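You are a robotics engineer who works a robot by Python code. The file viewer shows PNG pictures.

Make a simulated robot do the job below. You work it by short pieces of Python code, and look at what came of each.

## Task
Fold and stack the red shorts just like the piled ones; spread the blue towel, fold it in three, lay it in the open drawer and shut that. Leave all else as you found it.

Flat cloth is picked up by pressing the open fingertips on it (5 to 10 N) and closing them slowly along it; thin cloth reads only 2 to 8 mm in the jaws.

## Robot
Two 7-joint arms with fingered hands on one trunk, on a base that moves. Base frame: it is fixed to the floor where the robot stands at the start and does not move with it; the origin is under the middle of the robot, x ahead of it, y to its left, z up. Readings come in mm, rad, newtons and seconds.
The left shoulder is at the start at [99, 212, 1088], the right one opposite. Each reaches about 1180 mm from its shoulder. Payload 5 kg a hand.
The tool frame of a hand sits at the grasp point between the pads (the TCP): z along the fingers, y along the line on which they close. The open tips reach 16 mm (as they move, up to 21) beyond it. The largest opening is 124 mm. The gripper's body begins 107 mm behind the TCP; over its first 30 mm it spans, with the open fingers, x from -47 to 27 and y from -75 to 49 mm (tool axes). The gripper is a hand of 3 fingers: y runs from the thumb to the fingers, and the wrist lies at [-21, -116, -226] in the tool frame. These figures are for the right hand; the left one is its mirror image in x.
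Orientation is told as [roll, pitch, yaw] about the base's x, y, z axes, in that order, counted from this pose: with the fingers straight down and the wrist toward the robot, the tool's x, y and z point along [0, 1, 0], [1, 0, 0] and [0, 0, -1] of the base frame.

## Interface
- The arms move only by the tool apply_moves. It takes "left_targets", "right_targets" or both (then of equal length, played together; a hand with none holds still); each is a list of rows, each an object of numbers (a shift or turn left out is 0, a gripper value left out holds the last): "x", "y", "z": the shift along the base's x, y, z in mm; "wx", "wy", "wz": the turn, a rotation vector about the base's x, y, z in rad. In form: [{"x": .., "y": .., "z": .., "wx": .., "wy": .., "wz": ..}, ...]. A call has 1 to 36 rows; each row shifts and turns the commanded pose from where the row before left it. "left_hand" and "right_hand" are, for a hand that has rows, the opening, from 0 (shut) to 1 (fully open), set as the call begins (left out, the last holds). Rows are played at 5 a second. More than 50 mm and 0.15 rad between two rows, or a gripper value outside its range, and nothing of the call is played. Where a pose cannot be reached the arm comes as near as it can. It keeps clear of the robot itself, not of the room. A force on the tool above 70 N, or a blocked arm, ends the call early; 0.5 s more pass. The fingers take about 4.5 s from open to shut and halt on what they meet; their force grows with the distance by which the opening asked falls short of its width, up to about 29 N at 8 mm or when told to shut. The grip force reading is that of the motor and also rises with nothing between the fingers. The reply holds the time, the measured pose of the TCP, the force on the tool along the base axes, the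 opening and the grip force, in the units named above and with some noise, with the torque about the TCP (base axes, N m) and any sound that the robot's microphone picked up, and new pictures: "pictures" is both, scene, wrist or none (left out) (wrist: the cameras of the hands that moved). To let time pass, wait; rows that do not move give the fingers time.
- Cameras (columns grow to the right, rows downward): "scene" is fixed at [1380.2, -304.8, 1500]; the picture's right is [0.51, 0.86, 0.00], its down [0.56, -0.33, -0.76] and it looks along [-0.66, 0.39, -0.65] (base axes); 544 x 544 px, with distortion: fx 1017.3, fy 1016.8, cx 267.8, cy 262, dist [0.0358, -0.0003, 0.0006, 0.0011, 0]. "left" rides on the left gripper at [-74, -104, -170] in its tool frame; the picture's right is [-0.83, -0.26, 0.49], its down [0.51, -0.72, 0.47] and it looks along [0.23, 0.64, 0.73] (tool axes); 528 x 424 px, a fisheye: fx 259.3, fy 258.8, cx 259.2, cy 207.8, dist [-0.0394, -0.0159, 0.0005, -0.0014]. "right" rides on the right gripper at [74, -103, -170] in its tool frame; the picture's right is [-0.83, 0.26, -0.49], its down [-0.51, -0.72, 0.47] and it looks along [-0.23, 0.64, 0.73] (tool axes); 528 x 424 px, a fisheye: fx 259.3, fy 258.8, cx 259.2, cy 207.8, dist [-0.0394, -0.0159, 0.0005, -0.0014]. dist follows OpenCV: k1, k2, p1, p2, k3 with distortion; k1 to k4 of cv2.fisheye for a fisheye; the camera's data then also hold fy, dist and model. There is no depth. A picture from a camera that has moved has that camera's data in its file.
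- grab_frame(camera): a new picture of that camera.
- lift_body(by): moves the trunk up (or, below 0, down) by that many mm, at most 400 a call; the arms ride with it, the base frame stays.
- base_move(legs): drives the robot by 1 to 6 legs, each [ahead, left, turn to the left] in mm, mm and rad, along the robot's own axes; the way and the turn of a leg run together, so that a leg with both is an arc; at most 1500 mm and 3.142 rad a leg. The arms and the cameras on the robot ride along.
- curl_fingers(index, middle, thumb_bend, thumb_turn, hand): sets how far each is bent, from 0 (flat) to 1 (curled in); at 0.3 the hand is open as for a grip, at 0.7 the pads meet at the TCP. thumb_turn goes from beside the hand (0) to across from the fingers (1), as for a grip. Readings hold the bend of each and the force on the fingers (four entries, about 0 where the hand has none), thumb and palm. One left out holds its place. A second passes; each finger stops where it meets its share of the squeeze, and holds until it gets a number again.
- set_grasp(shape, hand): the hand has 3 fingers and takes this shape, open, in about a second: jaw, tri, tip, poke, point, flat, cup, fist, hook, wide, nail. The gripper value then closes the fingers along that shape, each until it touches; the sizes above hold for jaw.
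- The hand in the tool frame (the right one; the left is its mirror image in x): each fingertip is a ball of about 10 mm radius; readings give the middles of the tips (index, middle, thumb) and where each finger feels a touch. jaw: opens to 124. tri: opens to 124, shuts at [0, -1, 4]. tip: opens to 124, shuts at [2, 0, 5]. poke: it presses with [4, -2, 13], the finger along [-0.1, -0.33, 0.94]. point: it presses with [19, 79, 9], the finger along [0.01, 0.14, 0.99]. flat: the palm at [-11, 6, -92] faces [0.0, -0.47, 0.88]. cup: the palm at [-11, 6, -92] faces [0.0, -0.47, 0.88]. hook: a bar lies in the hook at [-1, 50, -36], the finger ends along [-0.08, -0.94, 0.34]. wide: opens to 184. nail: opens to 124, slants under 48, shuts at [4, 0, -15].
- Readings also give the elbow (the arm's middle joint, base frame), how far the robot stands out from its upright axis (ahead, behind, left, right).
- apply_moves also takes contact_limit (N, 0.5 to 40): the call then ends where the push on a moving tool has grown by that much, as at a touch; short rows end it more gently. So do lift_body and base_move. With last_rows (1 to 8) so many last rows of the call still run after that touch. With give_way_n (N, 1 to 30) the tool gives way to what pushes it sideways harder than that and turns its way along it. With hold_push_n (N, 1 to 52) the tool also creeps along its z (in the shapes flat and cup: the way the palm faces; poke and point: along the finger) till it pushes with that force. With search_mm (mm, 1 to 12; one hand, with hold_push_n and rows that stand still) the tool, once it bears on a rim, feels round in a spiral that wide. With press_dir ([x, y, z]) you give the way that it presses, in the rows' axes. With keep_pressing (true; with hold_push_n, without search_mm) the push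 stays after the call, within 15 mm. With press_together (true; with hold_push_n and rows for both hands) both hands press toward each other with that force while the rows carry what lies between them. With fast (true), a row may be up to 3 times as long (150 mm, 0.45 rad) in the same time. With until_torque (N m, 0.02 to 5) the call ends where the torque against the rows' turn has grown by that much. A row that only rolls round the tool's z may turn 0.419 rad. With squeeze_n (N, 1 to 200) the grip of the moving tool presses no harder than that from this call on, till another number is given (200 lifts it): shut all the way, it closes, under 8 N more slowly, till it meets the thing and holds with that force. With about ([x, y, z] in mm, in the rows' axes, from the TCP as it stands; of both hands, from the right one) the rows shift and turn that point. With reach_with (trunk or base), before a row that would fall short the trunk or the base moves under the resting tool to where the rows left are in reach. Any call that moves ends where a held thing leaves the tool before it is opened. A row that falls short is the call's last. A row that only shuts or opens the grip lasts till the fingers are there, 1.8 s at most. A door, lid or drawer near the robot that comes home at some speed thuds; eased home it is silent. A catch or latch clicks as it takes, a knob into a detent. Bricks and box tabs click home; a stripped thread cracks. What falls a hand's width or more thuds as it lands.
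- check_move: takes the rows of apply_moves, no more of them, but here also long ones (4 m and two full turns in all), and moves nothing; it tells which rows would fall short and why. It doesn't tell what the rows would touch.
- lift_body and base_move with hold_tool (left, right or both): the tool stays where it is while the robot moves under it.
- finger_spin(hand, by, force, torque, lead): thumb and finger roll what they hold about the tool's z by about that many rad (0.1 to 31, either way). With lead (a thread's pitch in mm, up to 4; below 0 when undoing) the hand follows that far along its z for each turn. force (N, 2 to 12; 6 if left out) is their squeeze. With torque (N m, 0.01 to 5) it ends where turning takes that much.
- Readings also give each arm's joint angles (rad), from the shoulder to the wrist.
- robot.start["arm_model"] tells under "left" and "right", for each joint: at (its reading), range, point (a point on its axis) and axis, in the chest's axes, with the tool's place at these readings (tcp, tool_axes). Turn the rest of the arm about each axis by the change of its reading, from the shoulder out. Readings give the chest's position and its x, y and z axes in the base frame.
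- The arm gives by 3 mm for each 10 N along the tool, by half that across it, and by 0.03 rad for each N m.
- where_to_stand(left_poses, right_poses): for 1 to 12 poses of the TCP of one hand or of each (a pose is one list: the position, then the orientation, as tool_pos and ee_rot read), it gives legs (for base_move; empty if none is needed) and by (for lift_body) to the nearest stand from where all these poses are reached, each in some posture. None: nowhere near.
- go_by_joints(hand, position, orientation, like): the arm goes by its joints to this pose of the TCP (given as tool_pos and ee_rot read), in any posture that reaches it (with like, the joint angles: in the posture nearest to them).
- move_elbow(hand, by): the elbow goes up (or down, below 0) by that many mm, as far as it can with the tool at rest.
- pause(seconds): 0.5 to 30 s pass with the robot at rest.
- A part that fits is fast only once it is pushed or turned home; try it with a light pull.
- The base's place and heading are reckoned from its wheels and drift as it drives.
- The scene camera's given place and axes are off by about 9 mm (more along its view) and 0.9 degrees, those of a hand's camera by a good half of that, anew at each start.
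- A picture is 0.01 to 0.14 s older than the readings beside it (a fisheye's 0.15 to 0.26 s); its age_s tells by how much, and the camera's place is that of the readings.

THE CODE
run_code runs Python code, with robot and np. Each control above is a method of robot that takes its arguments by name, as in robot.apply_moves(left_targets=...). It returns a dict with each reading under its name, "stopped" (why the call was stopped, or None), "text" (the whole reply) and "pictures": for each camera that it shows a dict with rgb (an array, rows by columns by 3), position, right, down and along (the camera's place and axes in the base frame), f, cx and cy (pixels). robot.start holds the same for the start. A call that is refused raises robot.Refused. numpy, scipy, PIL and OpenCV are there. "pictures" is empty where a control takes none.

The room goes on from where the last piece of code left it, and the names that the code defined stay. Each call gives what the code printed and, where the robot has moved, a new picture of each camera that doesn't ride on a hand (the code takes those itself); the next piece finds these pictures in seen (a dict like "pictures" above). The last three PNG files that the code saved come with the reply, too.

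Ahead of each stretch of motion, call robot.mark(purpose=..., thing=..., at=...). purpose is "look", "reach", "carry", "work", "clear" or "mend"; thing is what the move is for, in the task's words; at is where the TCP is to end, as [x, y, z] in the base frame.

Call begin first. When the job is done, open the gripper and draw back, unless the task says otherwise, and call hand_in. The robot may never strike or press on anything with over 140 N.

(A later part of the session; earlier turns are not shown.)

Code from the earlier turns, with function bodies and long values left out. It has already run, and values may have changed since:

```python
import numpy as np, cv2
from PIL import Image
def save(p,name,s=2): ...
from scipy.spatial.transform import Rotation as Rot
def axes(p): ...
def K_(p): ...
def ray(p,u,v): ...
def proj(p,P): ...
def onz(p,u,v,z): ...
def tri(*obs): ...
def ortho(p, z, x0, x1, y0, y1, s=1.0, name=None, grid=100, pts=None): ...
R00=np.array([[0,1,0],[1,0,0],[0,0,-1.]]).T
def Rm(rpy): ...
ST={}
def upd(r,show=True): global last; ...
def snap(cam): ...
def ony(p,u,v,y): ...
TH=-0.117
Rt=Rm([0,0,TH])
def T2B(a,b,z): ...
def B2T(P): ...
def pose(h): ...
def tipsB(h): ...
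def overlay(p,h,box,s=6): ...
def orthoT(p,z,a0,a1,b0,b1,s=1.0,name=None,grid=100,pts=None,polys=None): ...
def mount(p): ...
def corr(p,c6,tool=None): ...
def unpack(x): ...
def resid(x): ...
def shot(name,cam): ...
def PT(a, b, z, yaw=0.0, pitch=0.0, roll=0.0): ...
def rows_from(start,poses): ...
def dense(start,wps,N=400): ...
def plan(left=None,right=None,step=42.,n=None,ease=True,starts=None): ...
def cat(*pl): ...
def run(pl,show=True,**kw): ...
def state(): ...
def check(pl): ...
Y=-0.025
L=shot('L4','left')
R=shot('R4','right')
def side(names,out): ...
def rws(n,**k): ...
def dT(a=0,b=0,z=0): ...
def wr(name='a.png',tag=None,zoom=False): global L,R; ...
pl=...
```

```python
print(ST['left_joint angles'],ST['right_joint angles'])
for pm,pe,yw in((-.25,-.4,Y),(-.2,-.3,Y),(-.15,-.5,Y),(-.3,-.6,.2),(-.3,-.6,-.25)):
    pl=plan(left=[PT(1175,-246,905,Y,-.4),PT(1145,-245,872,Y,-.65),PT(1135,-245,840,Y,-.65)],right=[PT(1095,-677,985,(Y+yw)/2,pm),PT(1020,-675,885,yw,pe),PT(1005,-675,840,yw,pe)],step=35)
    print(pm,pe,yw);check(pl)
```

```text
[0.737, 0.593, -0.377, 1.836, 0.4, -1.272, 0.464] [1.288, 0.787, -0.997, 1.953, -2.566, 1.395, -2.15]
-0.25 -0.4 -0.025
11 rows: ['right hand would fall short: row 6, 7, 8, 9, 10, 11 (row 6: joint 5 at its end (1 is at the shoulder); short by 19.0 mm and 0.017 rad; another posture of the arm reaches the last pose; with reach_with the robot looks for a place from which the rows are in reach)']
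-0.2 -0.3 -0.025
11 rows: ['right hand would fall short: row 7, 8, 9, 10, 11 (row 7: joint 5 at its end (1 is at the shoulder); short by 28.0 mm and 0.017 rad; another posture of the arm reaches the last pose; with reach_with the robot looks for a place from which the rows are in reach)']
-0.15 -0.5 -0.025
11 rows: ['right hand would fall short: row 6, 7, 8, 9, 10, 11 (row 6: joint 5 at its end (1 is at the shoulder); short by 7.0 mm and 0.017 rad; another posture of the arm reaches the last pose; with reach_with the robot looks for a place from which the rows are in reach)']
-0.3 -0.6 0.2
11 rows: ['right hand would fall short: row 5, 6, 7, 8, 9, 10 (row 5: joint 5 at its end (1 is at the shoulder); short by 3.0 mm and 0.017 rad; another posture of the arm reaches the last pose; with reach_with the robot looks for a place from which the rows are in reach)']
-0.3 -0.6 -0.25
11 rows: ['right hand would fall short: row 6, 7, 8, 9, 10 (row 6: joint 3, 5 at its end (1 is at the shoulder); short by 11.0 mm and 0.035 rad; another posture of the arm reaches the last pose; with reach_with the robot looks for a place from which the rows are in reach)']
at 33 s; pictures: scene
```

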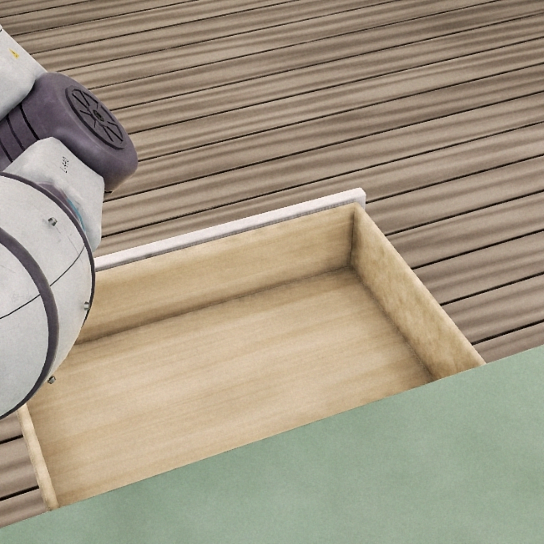

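```python
AM=robot.start['arm_model']
def chest(): return np.array(ST['chest position'],float), np.array(ST['chest axes'],float).T
def fk(h,q,ch=None):
    m=AM[h]; R=np.eye(3); t=np.zeros(3); pts=[]; axs=[]
    for i in range(7):
        p=np.array(m['point'][i]); a=np.array(m['axis'][i]); a=a/np.linalg.norm(a)
        pts.append(R@p+t); axs.append(R@a)
        Q=cv2.Rodrigues(a*(q[i]-m['at'][i]))[0]
        t=t+R@(p-Q@p); R=R@Q
    c,C=ch or chest()
    return c+C@(R@np.array(m['tcp'])+t), C@R@np.array(m['tool_axes']).T, np.array([c+C@p for p in pts]), np.array([C@a for a in axs])
def ik(h,P,q0,ch=None,elz=None,it=60):
    q=np.array(q0,float); rg=np.array(AM[h]['range'])
    for k in range(it):
        p,R,pts,ax=fk(h,q,ch)
        e=np.r_[(P[0]-p)/300,Rot.from_matrix(P[1]@R.T).as_rotvec()]
        J=np.vstack([np.cross(ax,p-pts).T/300,ax.T])
        if elz is not None:
            je=np.r_[np.cross(ax[:3],pts[3]-pts[:3])[:,2],np.zeros(4)]/300; J=np.vstack([J,je*.3]); e=np.r_[e,.3*(elz-pts[3,2])/300]
        dq=J.T@np.linalg.solve(J@J.T+1e-4*np.eye(len(e)),e); dq*=min(1,.3/max(np.abs(dq).max(),1e-9)); q+=dq
        if np.abs(dq).max()<1e-5: break
    p,R,pts,ax=fk(h,q,ch)
    return q,np.linalg.norm(P[0]-p),np.minimum(q-rg[:,0],rg[:,1]-q).min(),pts
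p,Rr,pts,_=fk('right',ST['right_joint angles']); print(p,ST['right_tool_pos'],pts[3],ST['right_elbow'])
for P in (pose('right'),PT(1095,-677,985,Y,-.3),PT(1020,-675,885,Y,-.6),PT(1005,-675,840,Y,-.6),PT(1005,-675,840,Y,-.3)):
    print(B2T(P[0]).round())
    for ez in (1000,1100,1200,1300):
        q,e,m,pts=ik('right',P,ST['right_joint angles'],elz=ez); print('  ',ez,q.round(2),round(e,1),round(m,2),B2T(pts[3]).round(),B2T(pts[5]).round())
```

```text
[1117.942 -815.839 1053.556] [1118.0, -815.7, 1054.0] [  668.857 -1125.65   1152.896] [668.0, -1125.9, 1153.0]
[1206. -680. 1054.]
   1000 [ 0.93  0.45 -0.44  1.95 -2.83  1.61 -2.58] 0.0 0.04 [ 772. -916. 1000.] [1057. -697. 1260.]
   1100 [ 1.15  0.7  -0.8   1.95 -2.63  1.47 -2.28] 0.0 0.23 [  788. -1012.  1100.] [1057. -697. 1260.]
   1200 [ 1.43  0.84 -1.18  1.95 -2.51  1.33 -2.05] 0.0 0.35 [  803. -1056.  1200.] [1057. -697. 1260.]
   1300 [ 1.77  0.88 -1.61  1.95 -2.43  1.18 -1.85] 0.0 0.43 [  816. -1067.  1300.] [1057. -697. 1260.]
[1095. -677.  985.]
   1000 [ 0.71  0.71 -0.62  2.25 -2.99  1.42 -2.26] 0.0 -0.12 [  664. -1017.  1000.] [ 917. -694. 1166.]
   1100 [ 1.    0.9  -0.99  2.25 -2.92  1.36 -1.97] 0.0 -0.06 [  706. -1078.  1100.] [ 917. -694. 1166.]
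   1200 [ 1.38  0.99 -1.44  2.25 -2.88  1.3  -1.71] 0.0 -0.02 [  746. -1101.  1200.] [ 917. -694. 1166.]
   1300 [ 1.8   0.96 -1.92  2.25 -2.86  1.23 -1.46] 0.0 0.0 [  784. -1095.  1300.] [ 917. -694. 1166.]
[1020. -675.  885.]
   1000 [ 0.42  0.84 -0.84  2.28 -3.67  1.12 -1.83] 0.0 -0.81 [  552. -1060.  1000.] [ 797. -691. 1006.]
   1100 [ 0.93  0.99 -1.43  2.28 -3.65  1.3  -1.49] 0.0 -0.79 [  661. -1102.  1100.] [ 797. -691. 1006.]
   1200 [ 1.48  0.93 -2.06  2.28 -3.58  1.46 -1.19] 0.0 -0.72 [  765. -1088.  1200.] [ 797. -691. 1006.]
   1300 [ 1.86  0.7  -2.53  2.28 -3.46  1.59 -0.84] 0.0 -0.6 [  863. -1015.  1300.] [ 797. -691. 1006.]
[1005. -675.  840.]
   1000 [ 0.4   0.85 -0.91  2.22 -3.78  1.09 -1.72] 0.0 -0.91 [  543. -1062.  1000.] [ 782. -691.  961.]
   1100 [ 0.98  0.97 -1.58  2.22 -3.74  1.32 -1.38] 0.0 -0.87 [  672. -1097.  1100.] [ 782. -691.  961.]
   1200 [ 1.53  0.85 -2.24  2.22 -3.63  1.52 -1.05] 0.0 -0.77 [  794. -1064.  1200.] [ 782. -691.  961.]
   1300 [ 1.87  0.52 -2.71  2.22 -3.42  1.69 -0.63] 0.0 -0.56 [ 908. -946. 1300.] [ 782. -691.  961.]
[1005. -675.  840.]
   1000 [ 0.49  0.83 -0.82  2.25 -3.29  1.22 -1.99] 0.0 -0.43 [  574. -1055.  1000.] [ 827. -692. 1021.]
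   1100 [ 0.94  0.98 -1.36  2.25 -3.27  1.27 -1.64] 0.0 -0.41 [  669. -1098.  1100.] [ 827. -692. 1021.]
   1200 [ 1.46  0.95 -1.96  2.25 -3.24  1.3  -1.31] 0.0 -0.38 [  760. -1092.  1200.] [ 827. -692. 1021.]
   1300 [ 1.85  0.76 -2.44  2.25 -3.19  1.33 -0.96] 0.0 -0.33 [  846. -1036.  1300.] [ 827. -692. 1021.]
at 33 s; pictures: none, as the robot has not moved
```

```python
def chest_at(a,b,z,yaw=TH-0.008):
    f=(1337.9-z)/238.; pit=0.293+f*(0.629-0.293); x=23+f*61
    return T2B(a,b,z)+Rm([0,0,yaw])@np.array([x,0,0]), Rm([0,pit,yaw])
print(B2T([*ST['robot x, y, heading'][:2],0]))
for a0,z in((449,1338),(349,1338),(249,1338),(449,1200),(349,1200),(449,1100)):
    ch=chest_at(a0,-508,z); print(a0,z)
    for P in (PT(1020,-675,885,Y,-.6),PT(1005,-675,840,Y,-.6),PT(1005,-675,840,Y,-.45),PT(1005,-675,840,Y,-.3),PT(960,-675,830,Y,-.3)):
        q,e,m,pts=ik('right',P,ST['right_joint angles'],ch,elz=1050); print('  ',q.round(2),round(e,1),round(m,2),B2T(pts[3]).round())
```

```text
[ 449.351 -507.818    0.   ]
449 1338
   [ 0.65  0.94 -1.11  2.28 -3.67  1.21 -1.65] 0.0 -0.81 [  608. -1089.  1050.]
   [ 0.66  0.95 -1.23  2.22 -3.77  1.21 -1.54] 0.0 -0.91 [  609. -1089.  1050.]
   [ 0.67  0.94 -1.14  2.25 -3.53  1.21 -1.68] 0.0 -0.67 [  613. -1088.  1050.]
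   [ 0.69  0.92 -1.07  2.26 -3.29  1.25 -1.81] 0.0 -0.42 [  623. -1084.  1050.]
   [ 0.61  0.95 -1.09  2.32 -3.37  1.27 -1.76] 0.0 -0.51 [  597. -1093.  1050.]
349 1338
   [ 0.81  0.87 -1.11  2.1  -3.54  1.11 -1.68] 0.0 -0.68 [  565. -1066.  1050.]
   [ 0.82  0.87 -1.22  2.05 -3.64  1.11 -1.57] 0.0 -0.77 [  564. -1066.  1050.]
   [ 0.82  0.86 -1.14  2.06 -3.39  1.12 -1.73] 0.0 -0.53 [  569. -1064.  1050.]
   [ 0.84  0.84 -1.08  2.06 -3.16  1.16 -1.87] 0.0 -0.3 [  580. -1058.  1050.]
   [ 0.78  0.88 -1.1   2.13 -3.23  1.19 -1.82] 0.0 -0.37 [  556. -1071.  1050.]
249 1338
   [ 0.94  0.77 -1.11  1.87 -3.45  0.99 -1.73] 0.0 -0.59 [  519. -1033.  1050.]
   [ 0.94  0.78 -1.21  1.83 -3.54  0.99 -1.6 ] 0.0 -0.68 [  517. -1034.  1050.]
   [ 0.95  0.77 -1.13  1.84 -3.29  1.   -1.79] 0.0 -0.43 [  523. -1030.  1050.]
   [ 0.96  0.74 -1.07  1.82 -3.06  1.06 -1.97] 0.0 -0.2 [  533. -1022.  1050.]
   [ 0.92  0.79 -1.09  1.92 -3.12  1.09 -1.9 ] 0.0 -0.25 [  510. -1039.  1050.]
449 1200
   [ 1.48  1.08 -1.59  2.57 -3.41  1.51 -1.53] 0.0 -0.55 [  735. -1127.  1050.]
   [ 1.52  1.06 -1.78  2.53 -3.53  1.52 -1.43] 0.0 -0.67 [  743. -1123.  1050.]
   [ 1.49  1.08 -1.63  2.54 -3.28  1.48 -1.52] 0.0 -0.42 [  738. -1126.  1050.]
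   [ 1.48  1.07 -1.49  2.53 -3.03  1.47 -1.61] 0.0 -0.17 [  739. -1125.  1050.]
   [ 1.47  1.09 -1.59  2.6  -3.12  1.52 -1.55] 0.0 -0.26 [  729. -1130.  1050.]
349 1200
   [ 1.52  1.02 -1.49  2.36 -3.28  1.35 -1.58] 0.0 -0.42 [  664. -1111.  1050.]
   [ 1.55  1.01 -1.64  2.34 -3.39  1.36 -1.47] 0.0 -0.53 [  667. -1109.  1050.]
   [ 1.53  1.01 -1.52  2.34 -3.15  1.34 -1.59] 0.0 -0.29 [  667. -1109.  1050.]
   [ 1.53  1.   -1.42  2.31 -2.92  1.34 -1.7 ] 0.0 -0.05 [  672. -1106.  1050.]
   [ 1.51  1.03 -1.48  2.4  -2.98  1.39 -1.64] 0.0 -0.12 [  657. -1115.  1050.]
449 1100
   [ 2.08  1.09 -1.78  2.72 -3.12  1.63 -1.47] 0.0 -0.26 [  792. -1132.  1050.]
   [ 2.11  1.06 -2.01  2.71 -3.28  1.66 -1.37] 0.0 -0.42 [  804. -1124.  1050.]
   [ 2.08  1.09 -1.83  2.7  -3.01  1.6  -1.44] 0.0 -0.19 [  794. -1131.  1050.]
   [ 2.06  1.1  -1.67  2.67 -2.75  1.56 -1.52] 0.0 -0.15 [  790. -1133.  1050.]
   [ 2.07  1.1  -1.77  2.76 -2.82  1.63 -1.45] 0.0 -0.24 [  789. -1133.  1050.]
at 33 s; pictures: none, as the robot has not moved
```

```python
def PF(a,b,z,yaw=Y,pitch=0.,roll=0.):
    # yaw and roll first, then the pitch about the table's b axis
    return (T2B(a,b,z), Rt@Rm([0,pitch,0])@Rm([roll,0,yaw])@R00)
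for a0 in(449,349,280):
    ch=chest_at(a0,-508,1338)
    for yw,ro in((0,0),(.3,0),(.6,0),(0,.3),(.3,.3)):
        o=[]
        for pt in(0,-.15,-.3,-.45):
            o.append([ik('right',PF(990,-675,835,yw,pt,ro),ST['right_joint angles'],ch,elz=ez)[0][4].round(2) for ez in(1000,1150)])
        print(a0,yw,ro,np.array(o).ravel())
```

```text
449 0 0 [-2.9  -2.82 -3.09 -3.05 -3.31 -3.29 -3.55 -3.53]
449 0.3 0 [-2.72 -2.72 -2.9  -2.98 -3.12 -3.26 -3.37 -3.54]
449 0.6 0 [-2.48 -2.5  -2.63 -2.78 -2.82 -3.09 -3.04 -3.42]
449 0 0.3 [-2.69 -2.77 -2.87 -3.05 -3.09 -3.36 -3.36 -3.66]
449 0.3 0.3 [-2.38 -2.46 -2.52 -2.75 -2.68 -3.1  -2.89 -3.49]
349 0 0 [-2.81 -2.69 -2.98 -2.92 -3.18 -3.16 -3.41 -3.4 ]
349 0.3 0 [-2.63 -2.57 -2.79 -2.83 -2.99 -3.1  -3.23 -3.39]
349 0.6 0 [-2.39 -2.33 -2.52 -2.59 -2.69 -2.9  -2.91 -3.25]
349 0 0.3 [-2.59 -2.6  -2.76 -2.88 -2.96 -3.2  -3.23 -3.52]
349 0.3 0.3 [-2.3  -2.26 -2.42 -2.54 -2.56 -2.9  -2.76 -3.33]
280 0 0 [-2.77 -2.62 -2.93 -2.84 -3.11 -3.08 -3.33 -3.32]
280 0.3 0 [-2.58 -2.47 -2.72 -2.72 -2.91 -3.01 -3.15 -3.31]
280 0.6 0 [-2.35 -2.21 -2.46 -2.46 -2.61 -2.77 -2.81 -3.15]
280 0 0.3 [-2.53 -2.49 -2.68 -2.77 -2.88 -3.1  -3.14 -3.44]
280 0.3 0.3 [-2.25 -2.12 -2.34 -2.38 -2.47 -2.75 -2.65 -3.22]
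at 33 s; pictures: none, as the robot has not moved
```

```python
pl=plan(left=[PF(1200,-247,912,Y,-.35),PF(1182,-246,880,Y,-.55),PF(1174,-246,855,Y,-.6)],right=[PF(1135,-678,1005,.1,-.13,.08),PF(1075,-676,920,.2,-.12,.15),PF(1052,-675,850,.22,-.12,.15)],step=32)
txt=robot.check_move(**pl)['text']; print(txt)
if txt.startswith('every'):
    robot.mark(purpose='work',thing='red shorts',at=list(T2B(1052,-675,850).round()))
    r=run(pl); print(ST['right_joint angles']); wr(zoom=True)
```

```text
every row is in reach
left fingertips at the last pose, as now bent (base frame): [[1138.0, -389.0, 852.0], [1140.0, -369.0, 853.0], [1121.0, -379.0, 841.0]]
right fingertips at the last pose, as now bent (base frame): [[964.0, -785.0, 847.0], [965.0, -808.0, 846.0], [948.0, -794.0, 845.0]]
t 36.1 chest [404.9, -559.1, 1338.0]
  left T [1172.9 -246.   855.3] [ 0.019 -0.602 -0.033] F [-0.5, -0.5, 0.5] gap 0.0 grip 28.9 ff [0.0, 0.1, 0.0, 0.1, 0.0, 0.1] elb [538. -72. 912.]
  right T [1051.1 -675.2  850.7] [ 0.124 -0.119  0.225] F [0.0, 1.0, 0.0] gap 0.0 grip 29.1 ff [0.0, 0.0, 0.0, 0.1, 0.1, 0.0] elb [  659. -1106.  1105.]
[0.89, 0.995, -1.072, 2.103, -2.707, 0.915, -2.138]
at 36 s; pictures: scene, a.png, l.png, r.png
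```

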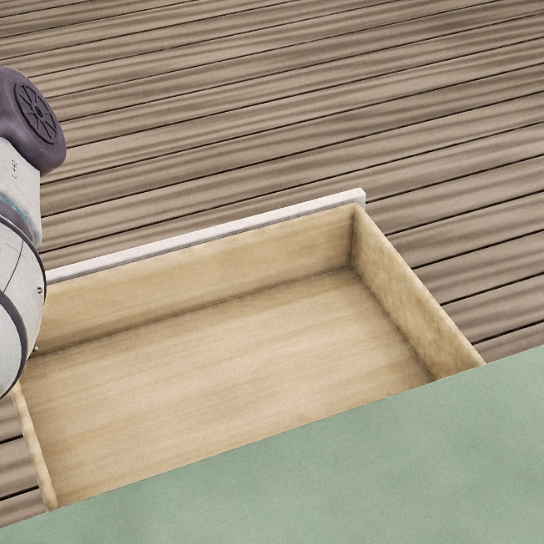

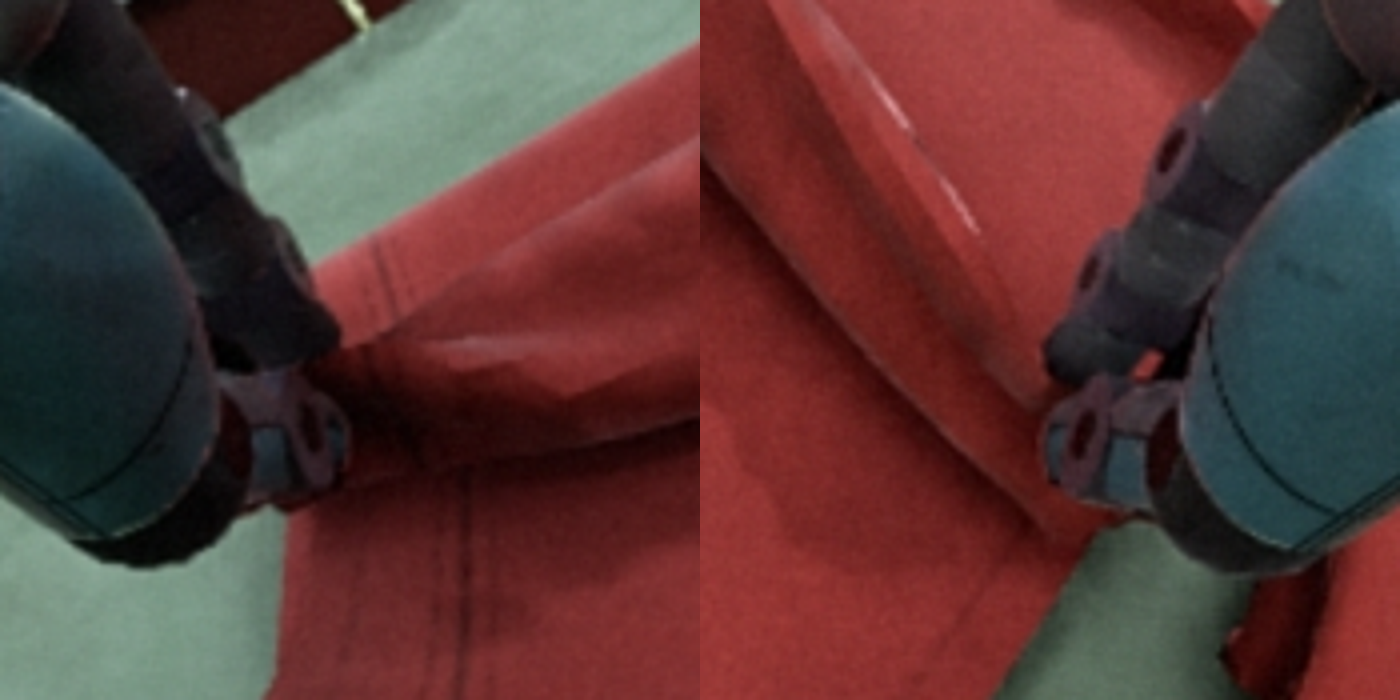

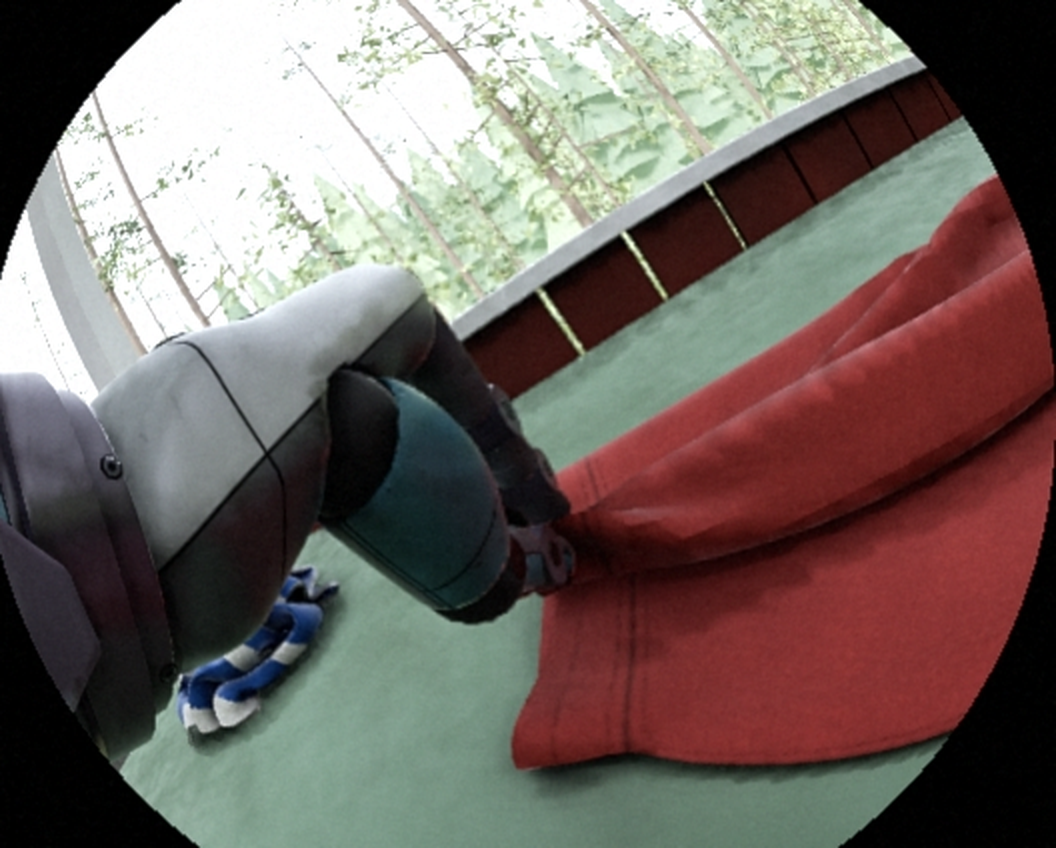

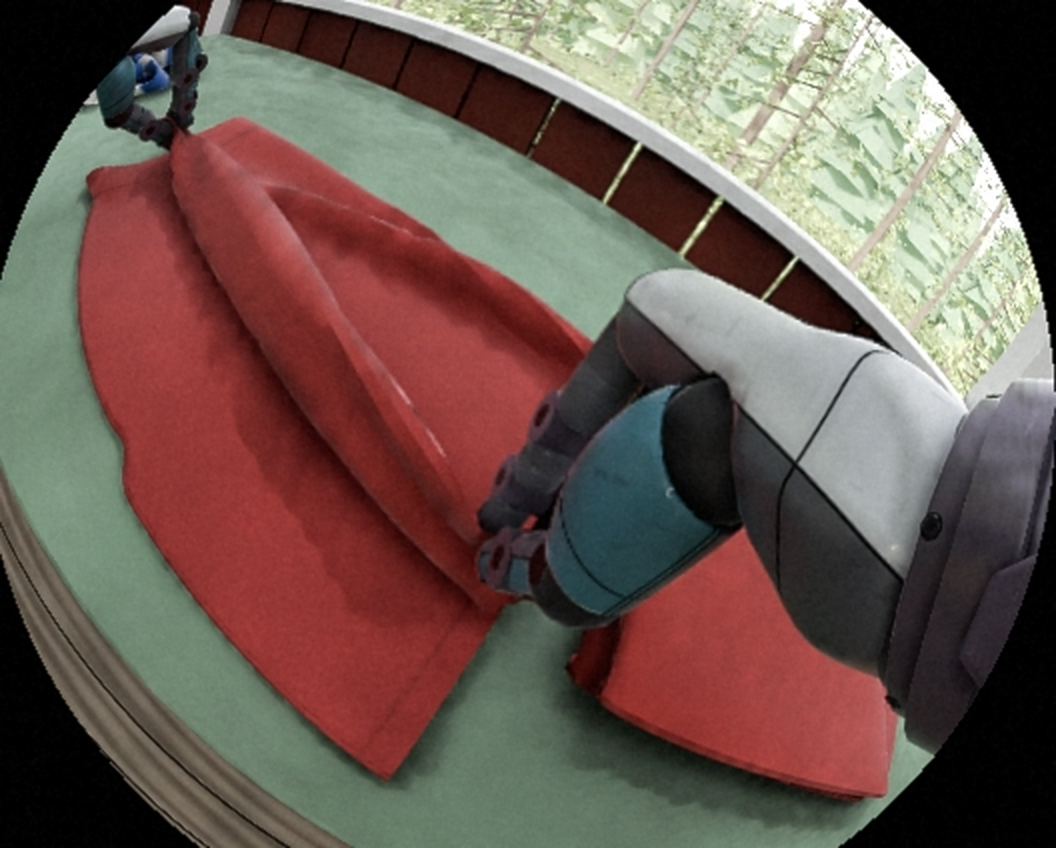

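```python
save(L,'l.png');orthoT(L,812,880,1400,-850,-150,1.4,'ol.png',50);orthoT(R,812,880,1400,-850,-150,1.4,'or.png',50,pts=[B2T(t) for t in list(tipsB('left'))+list(tipsB('right'))])
Image.fromarray(R['rgb']).crop((30,0,330,260)).resize((1200,1040),Image.BICUBIC).save('a.png')
```

```text
at 36 s; pictures: ol.png, or.png, a.png
```

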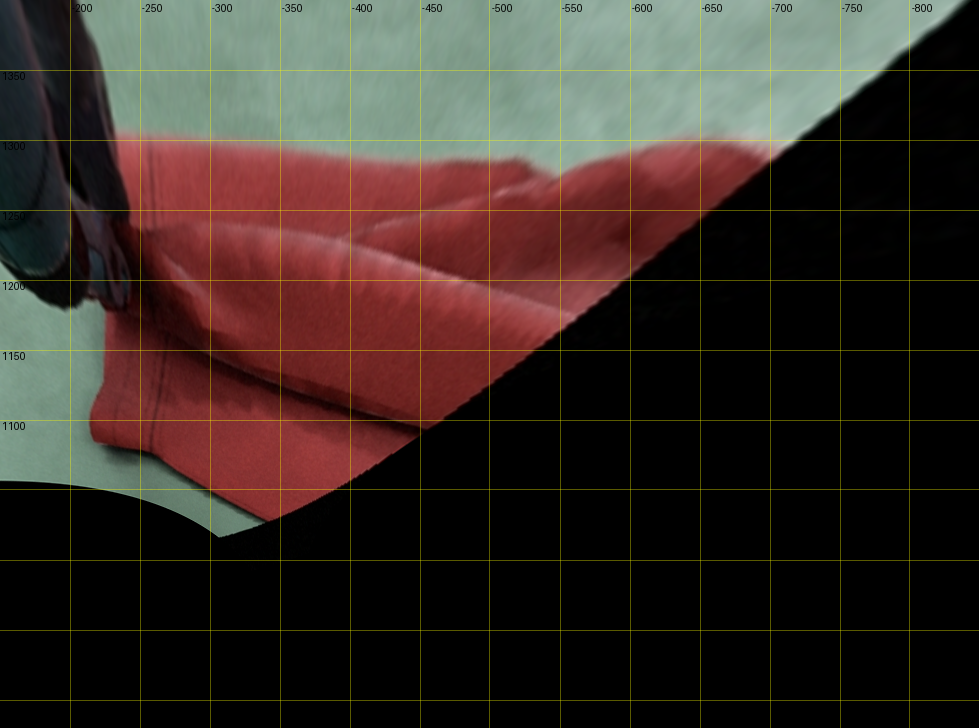

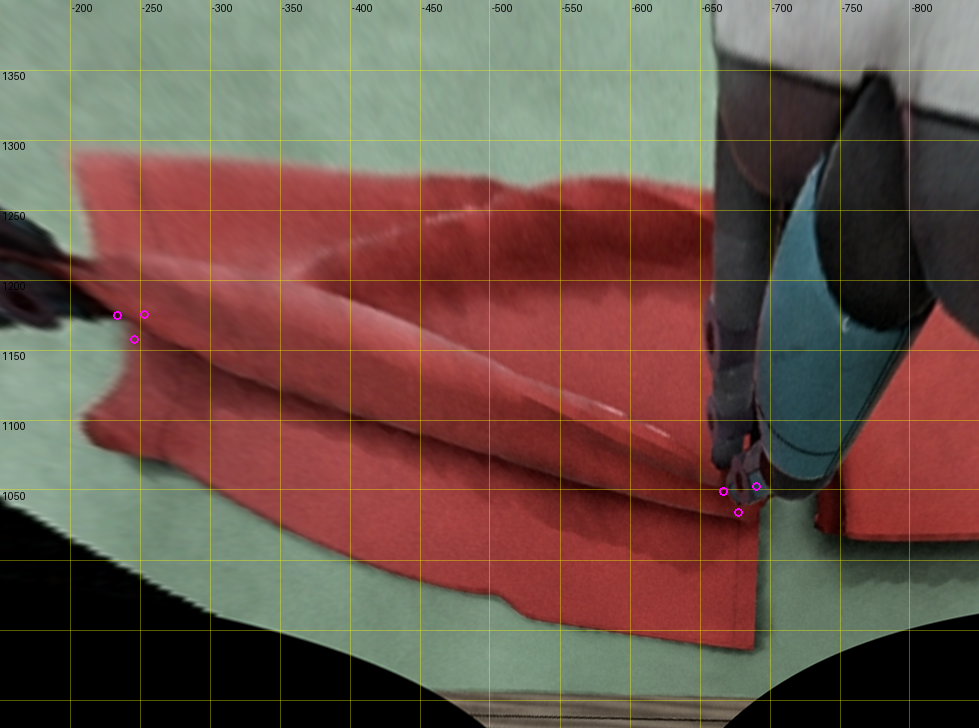

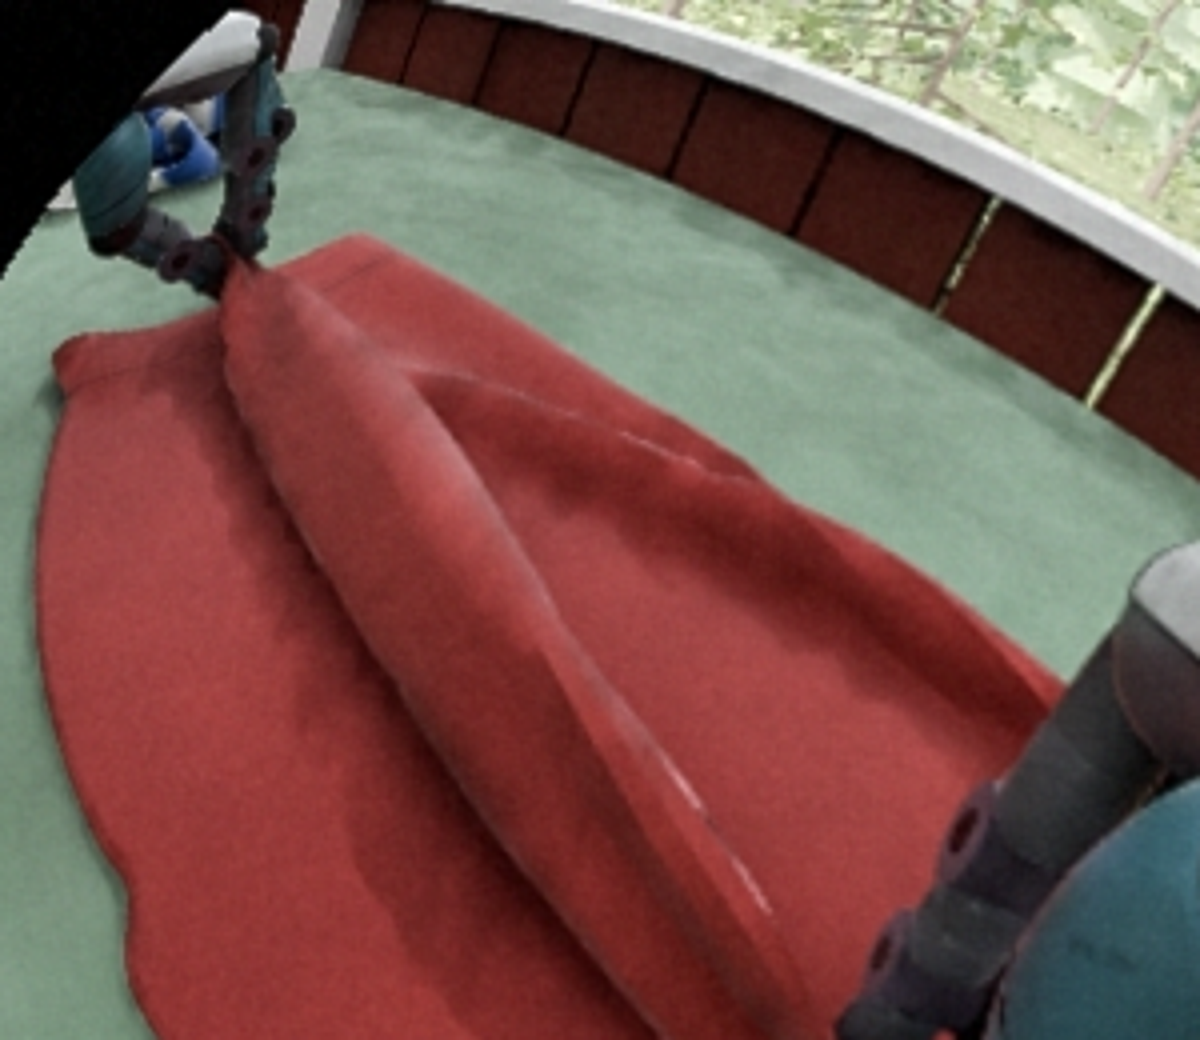

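```python
pl=plan(left=[PF(1160,-246,849,Y,-.65)],right=[PF(1008,-674,846,.25,-.12,.17)],n=5)
txt=robot.check_move(**pl)['text']; print(txt)
if txt.startswith('every'):
    robot.mark(purpose='work',thing='red shorts',at=list(T2B(1008,-674,846).round()))
    r=run(pl); print(ST['right_joint angles']); wr()
    orthoT(R,812,880,1400,-850,-150,1.4,'or.png',50,pts=[B2T(t) for t in list(tipsB('left'))+list(tipsB('right'))])
```

```text
every row is in reach
left fingertips at the last pose, as now bent (base frame): [[1126.0, -388.0, 846.0], [1128.0, -368.0, 847.0], [1109.0, -378.0, 834.0]]
right fingertips at the last pose, as now bent (base frame): [[921.0, -779.0, 842.0], [922.0, -802.0, 841.0], [905.0, -788.0, 840.0]]
t 37.6 chest [405.0, -559.2, 1338.1]
  left T [1160.4 -246.5  848.8] [ 0.017 -0.642 -0.033] F [-1.1, -1.9, 0.3] gap 0.0 grip 29.4 ff [0.0, 0.2, 0.0, 0.0, 0.0, 0.0] elb [517. -80. 905.]
  right T [1008.8 -673.9  845.4] [ 0.14  -0.119  0.246] F [1.6, 2.7, -0.2] gap 0.0 grip 28.7 ff [0.0, 0.1, 0.1, 0.0, 0.1, 0.1] elb [  634. -1119.  1111.]
[0.827, 1.045, -1.072, 2.18, -2.756, 0.89, -2.098]
at 38 s; pictures: scene, l.png, r.png, or.png
```

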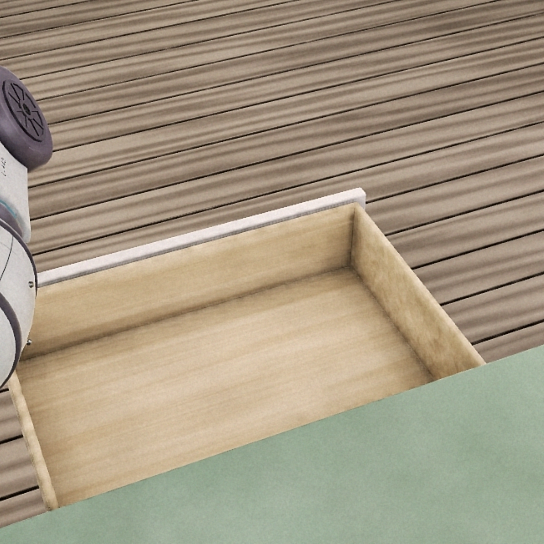

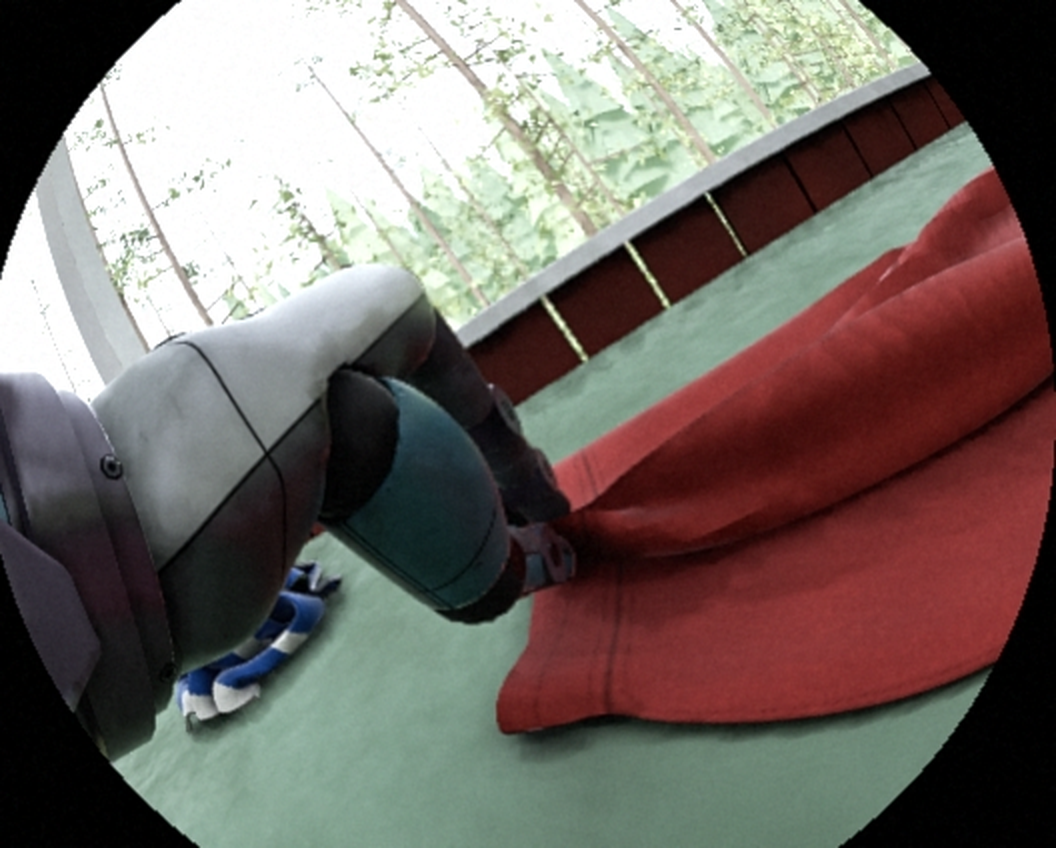

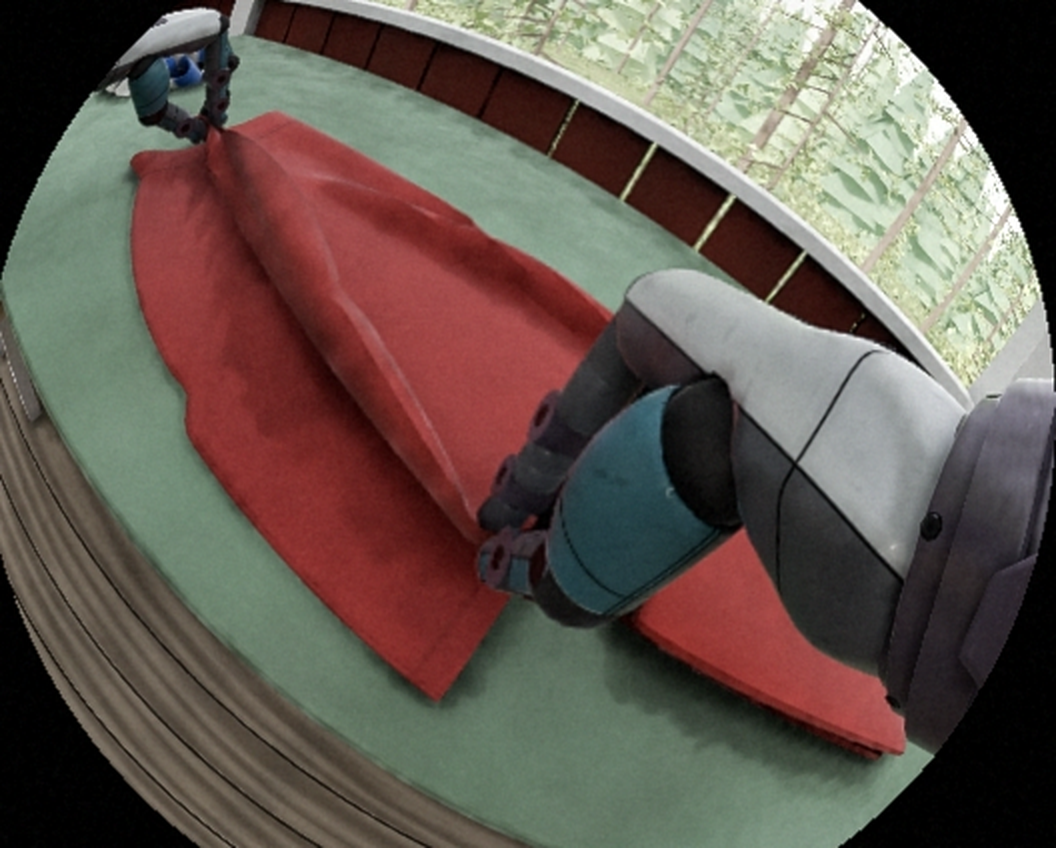

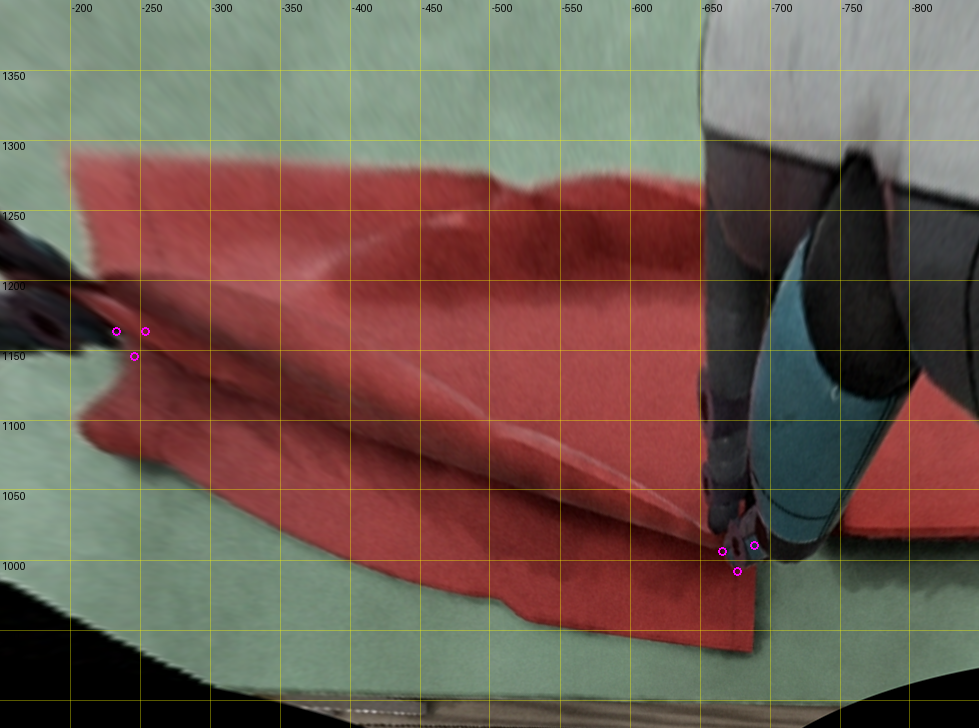

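```python
pl=plan(left=[PF(1125,-248,846,Y,-.65)],right=[PF(975,-671,841,.28,-.12,.19)],n=5)
txt=robot.check_move(**pl)['text']; print(txt)
if txt.startswith('every'):
    robot.mark(purpose='work',thing='red shorts',at=list(T2B(975,-671,841).round()))
    r=run(pl); print(ST['right_joint angles']); wr()
    orthoT(R,812,880,1400,-850,-150,1.4,'or.png',50,pts=[B2T(t) for t in list(tipsB('left'))+list(tipsB('right'))])
```

```text
every row is in reach
left fingertips at the last pose, as now bent (base frame): [[1090.0, -385.0, 843.0], [1093.0, -365.0, 843.0], [1074.0, -376.0, 831.0]]
right fingertips at the last pose, as now bent (base frame): [[888.0, -772.0, 838.0], [890.0, -795.0, 836.0], [872.0, -782.0, 836.0]]
t 39.1 chest [405.3, -559.2, 1337.8]
  left T [1125.  -247.3  846.3] [ 0.019 -0.653 -0.026] F [-0.2, -0.8, 0.4] gap 0.0 grip 29.6 ff [0.0, 0.0, 0.0, 0.0, 0.1, 0.0] elb [480. -83. 903.]
  right T [ 975.2 -671.   841.6] [ 0.156 -0.115  0.284] F [1.1, 1.4, -0.2] gap 0.0 grip 28.3 ff [0.0, 0.0, 0.0, 0.0, 0.0, 0.0] elb [  616. -1129.  1119.]
[0.785, 1.086, -1.079, 2.231, -2.777, 0.853, -2.091]
at 39 s; pictures: scene, l.png, r.png, or.png
```

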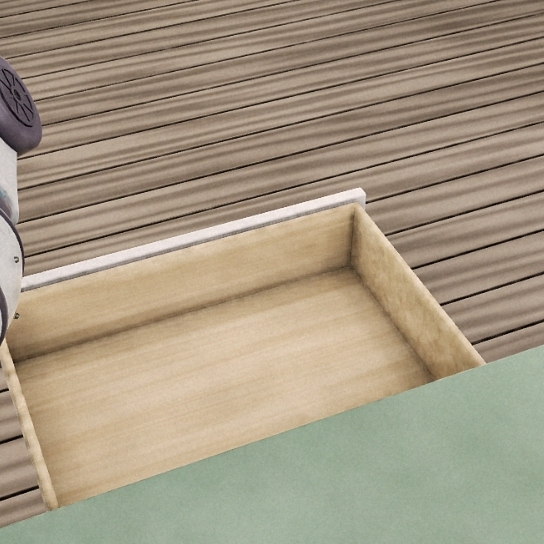

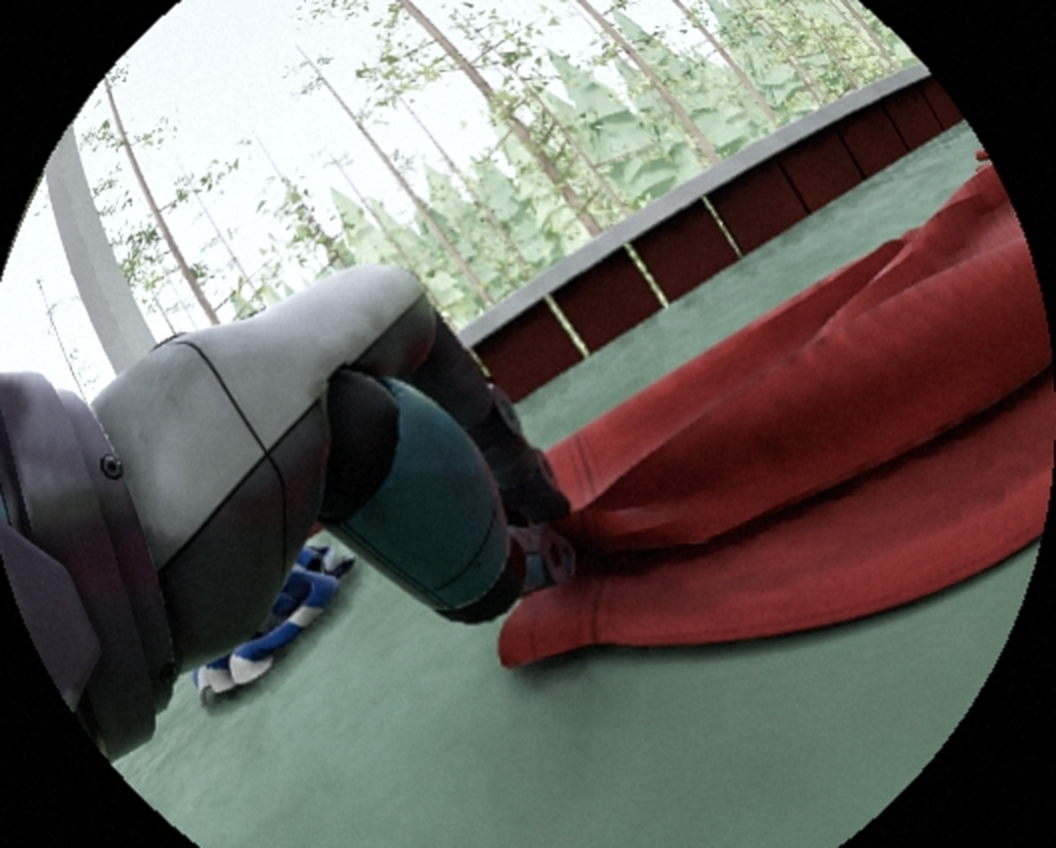

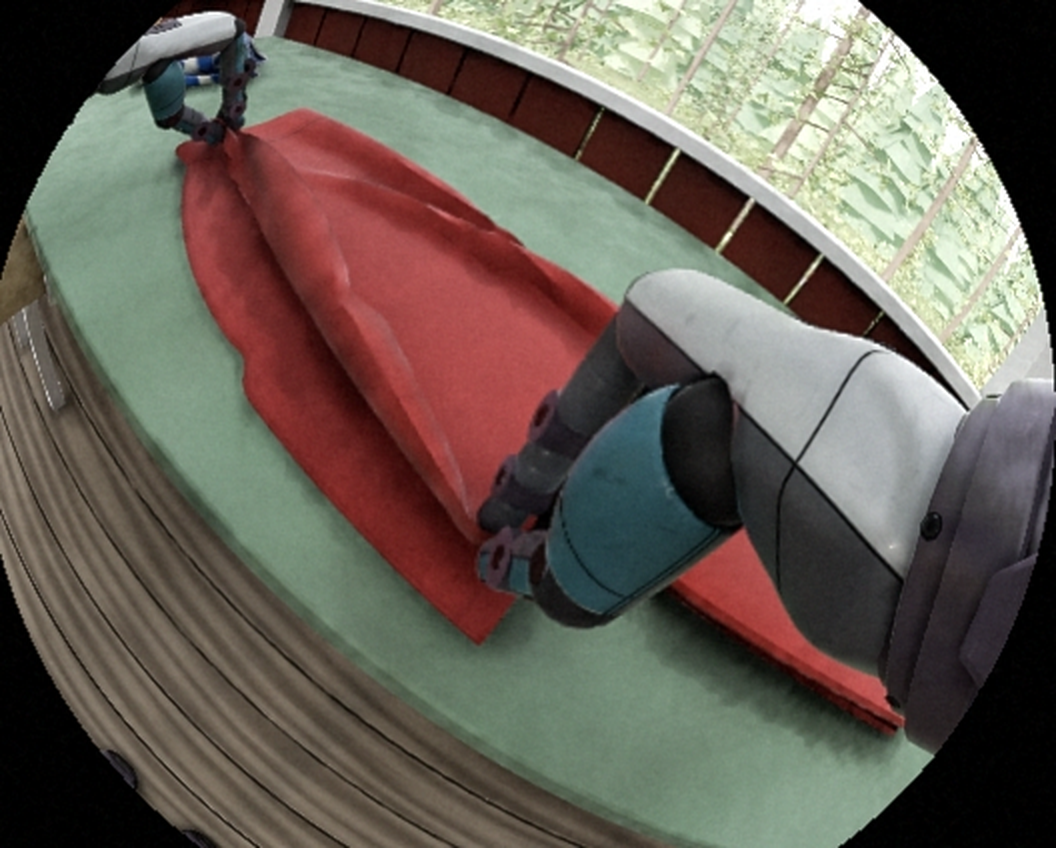

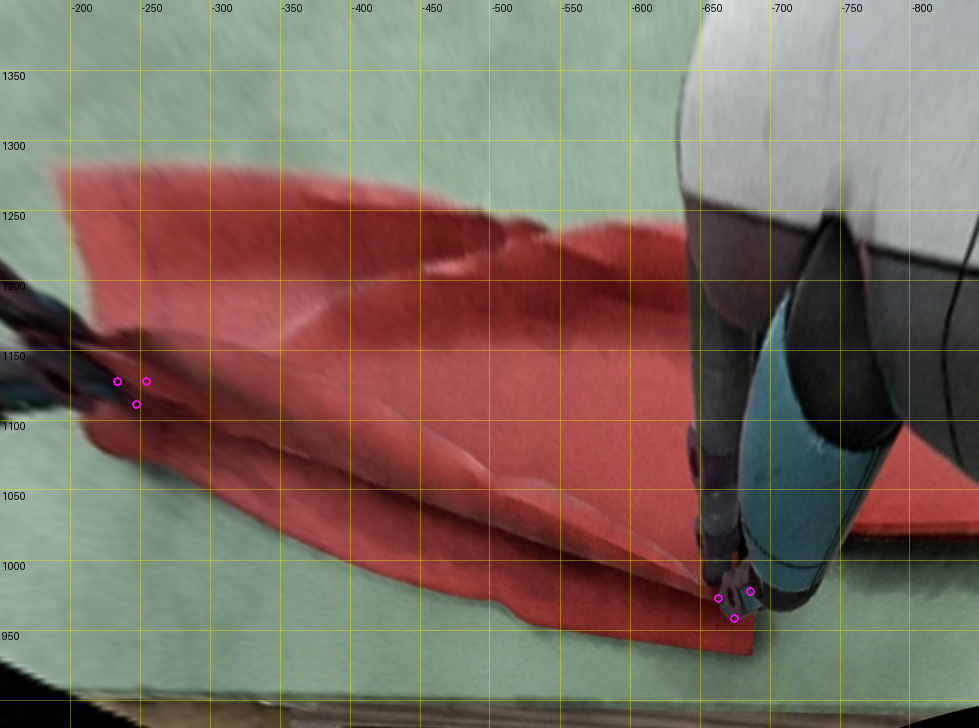

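```python
robot.mark(purpose='clear',thing='red shorts',at=list(T2B(945,-671,846).round()))
p0=dict(left_targets=rws(3,z=0),right_targets=rws(3,z=0))
pl=cat(p0,plan(left=[PF(1090,-248,853,Y,-.6)],right=[PF(945,-671,844,.32,-.08,.19)],n=5))
txt=robot.check_move(**pl)['text']; print(txt)
if txt.startswith('every'):
    r=run(pl,left_hand=.25,right_hand=.25); print(ST['right_joint angles']); wr()
    orthoT(R,812,880,1400,-850,-150,1.4,'or.png',50,pts=[B2T(t) for t in list(tipsB('left'))+list(tipsB('right'))])
```

```text
every row is in reach
left fingertips at the last pose, as now bent (base frame): [[1055.0, -382.0, 850.0], [1058.0, -362.0, 850.0], [1039.0, -372.0, 839.0]]
right fingertips at the last pose, as now bent (base frame): [[857.0, -769.0, 841.0], [860.0, -792.0, 839.0], [842.0, -779.0, 839.0]]
t 42.1 chest [405.2, -559.2, 1337.8]
  left T [1090.2 -248.7  853.2] [ 0.012 -0.599 -0.026] F [0.4, 0.2, 0.5] gap 32.0 grip 0.0 ff [0.0, 0.0, 0.0, 0.1, 0.1, 0.0] elb [459. -65. 913.]
  right T [ 944.3 -671.7  843.8] [ 0.169 -0.075  0.321] F [-0.1, -0.1, 0.1] gap 30.6 grip 0.0 ff [0.0, 0.1, 0.0, 0.0, 0.0, 0.0] elb [  607. -1139.  1132.]
[0.78, 1.126, -1.093, 2.276, -2.726, 0.846, -2.119]
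at 42 s; pictures: scene, l.png, r.png, or.png
```

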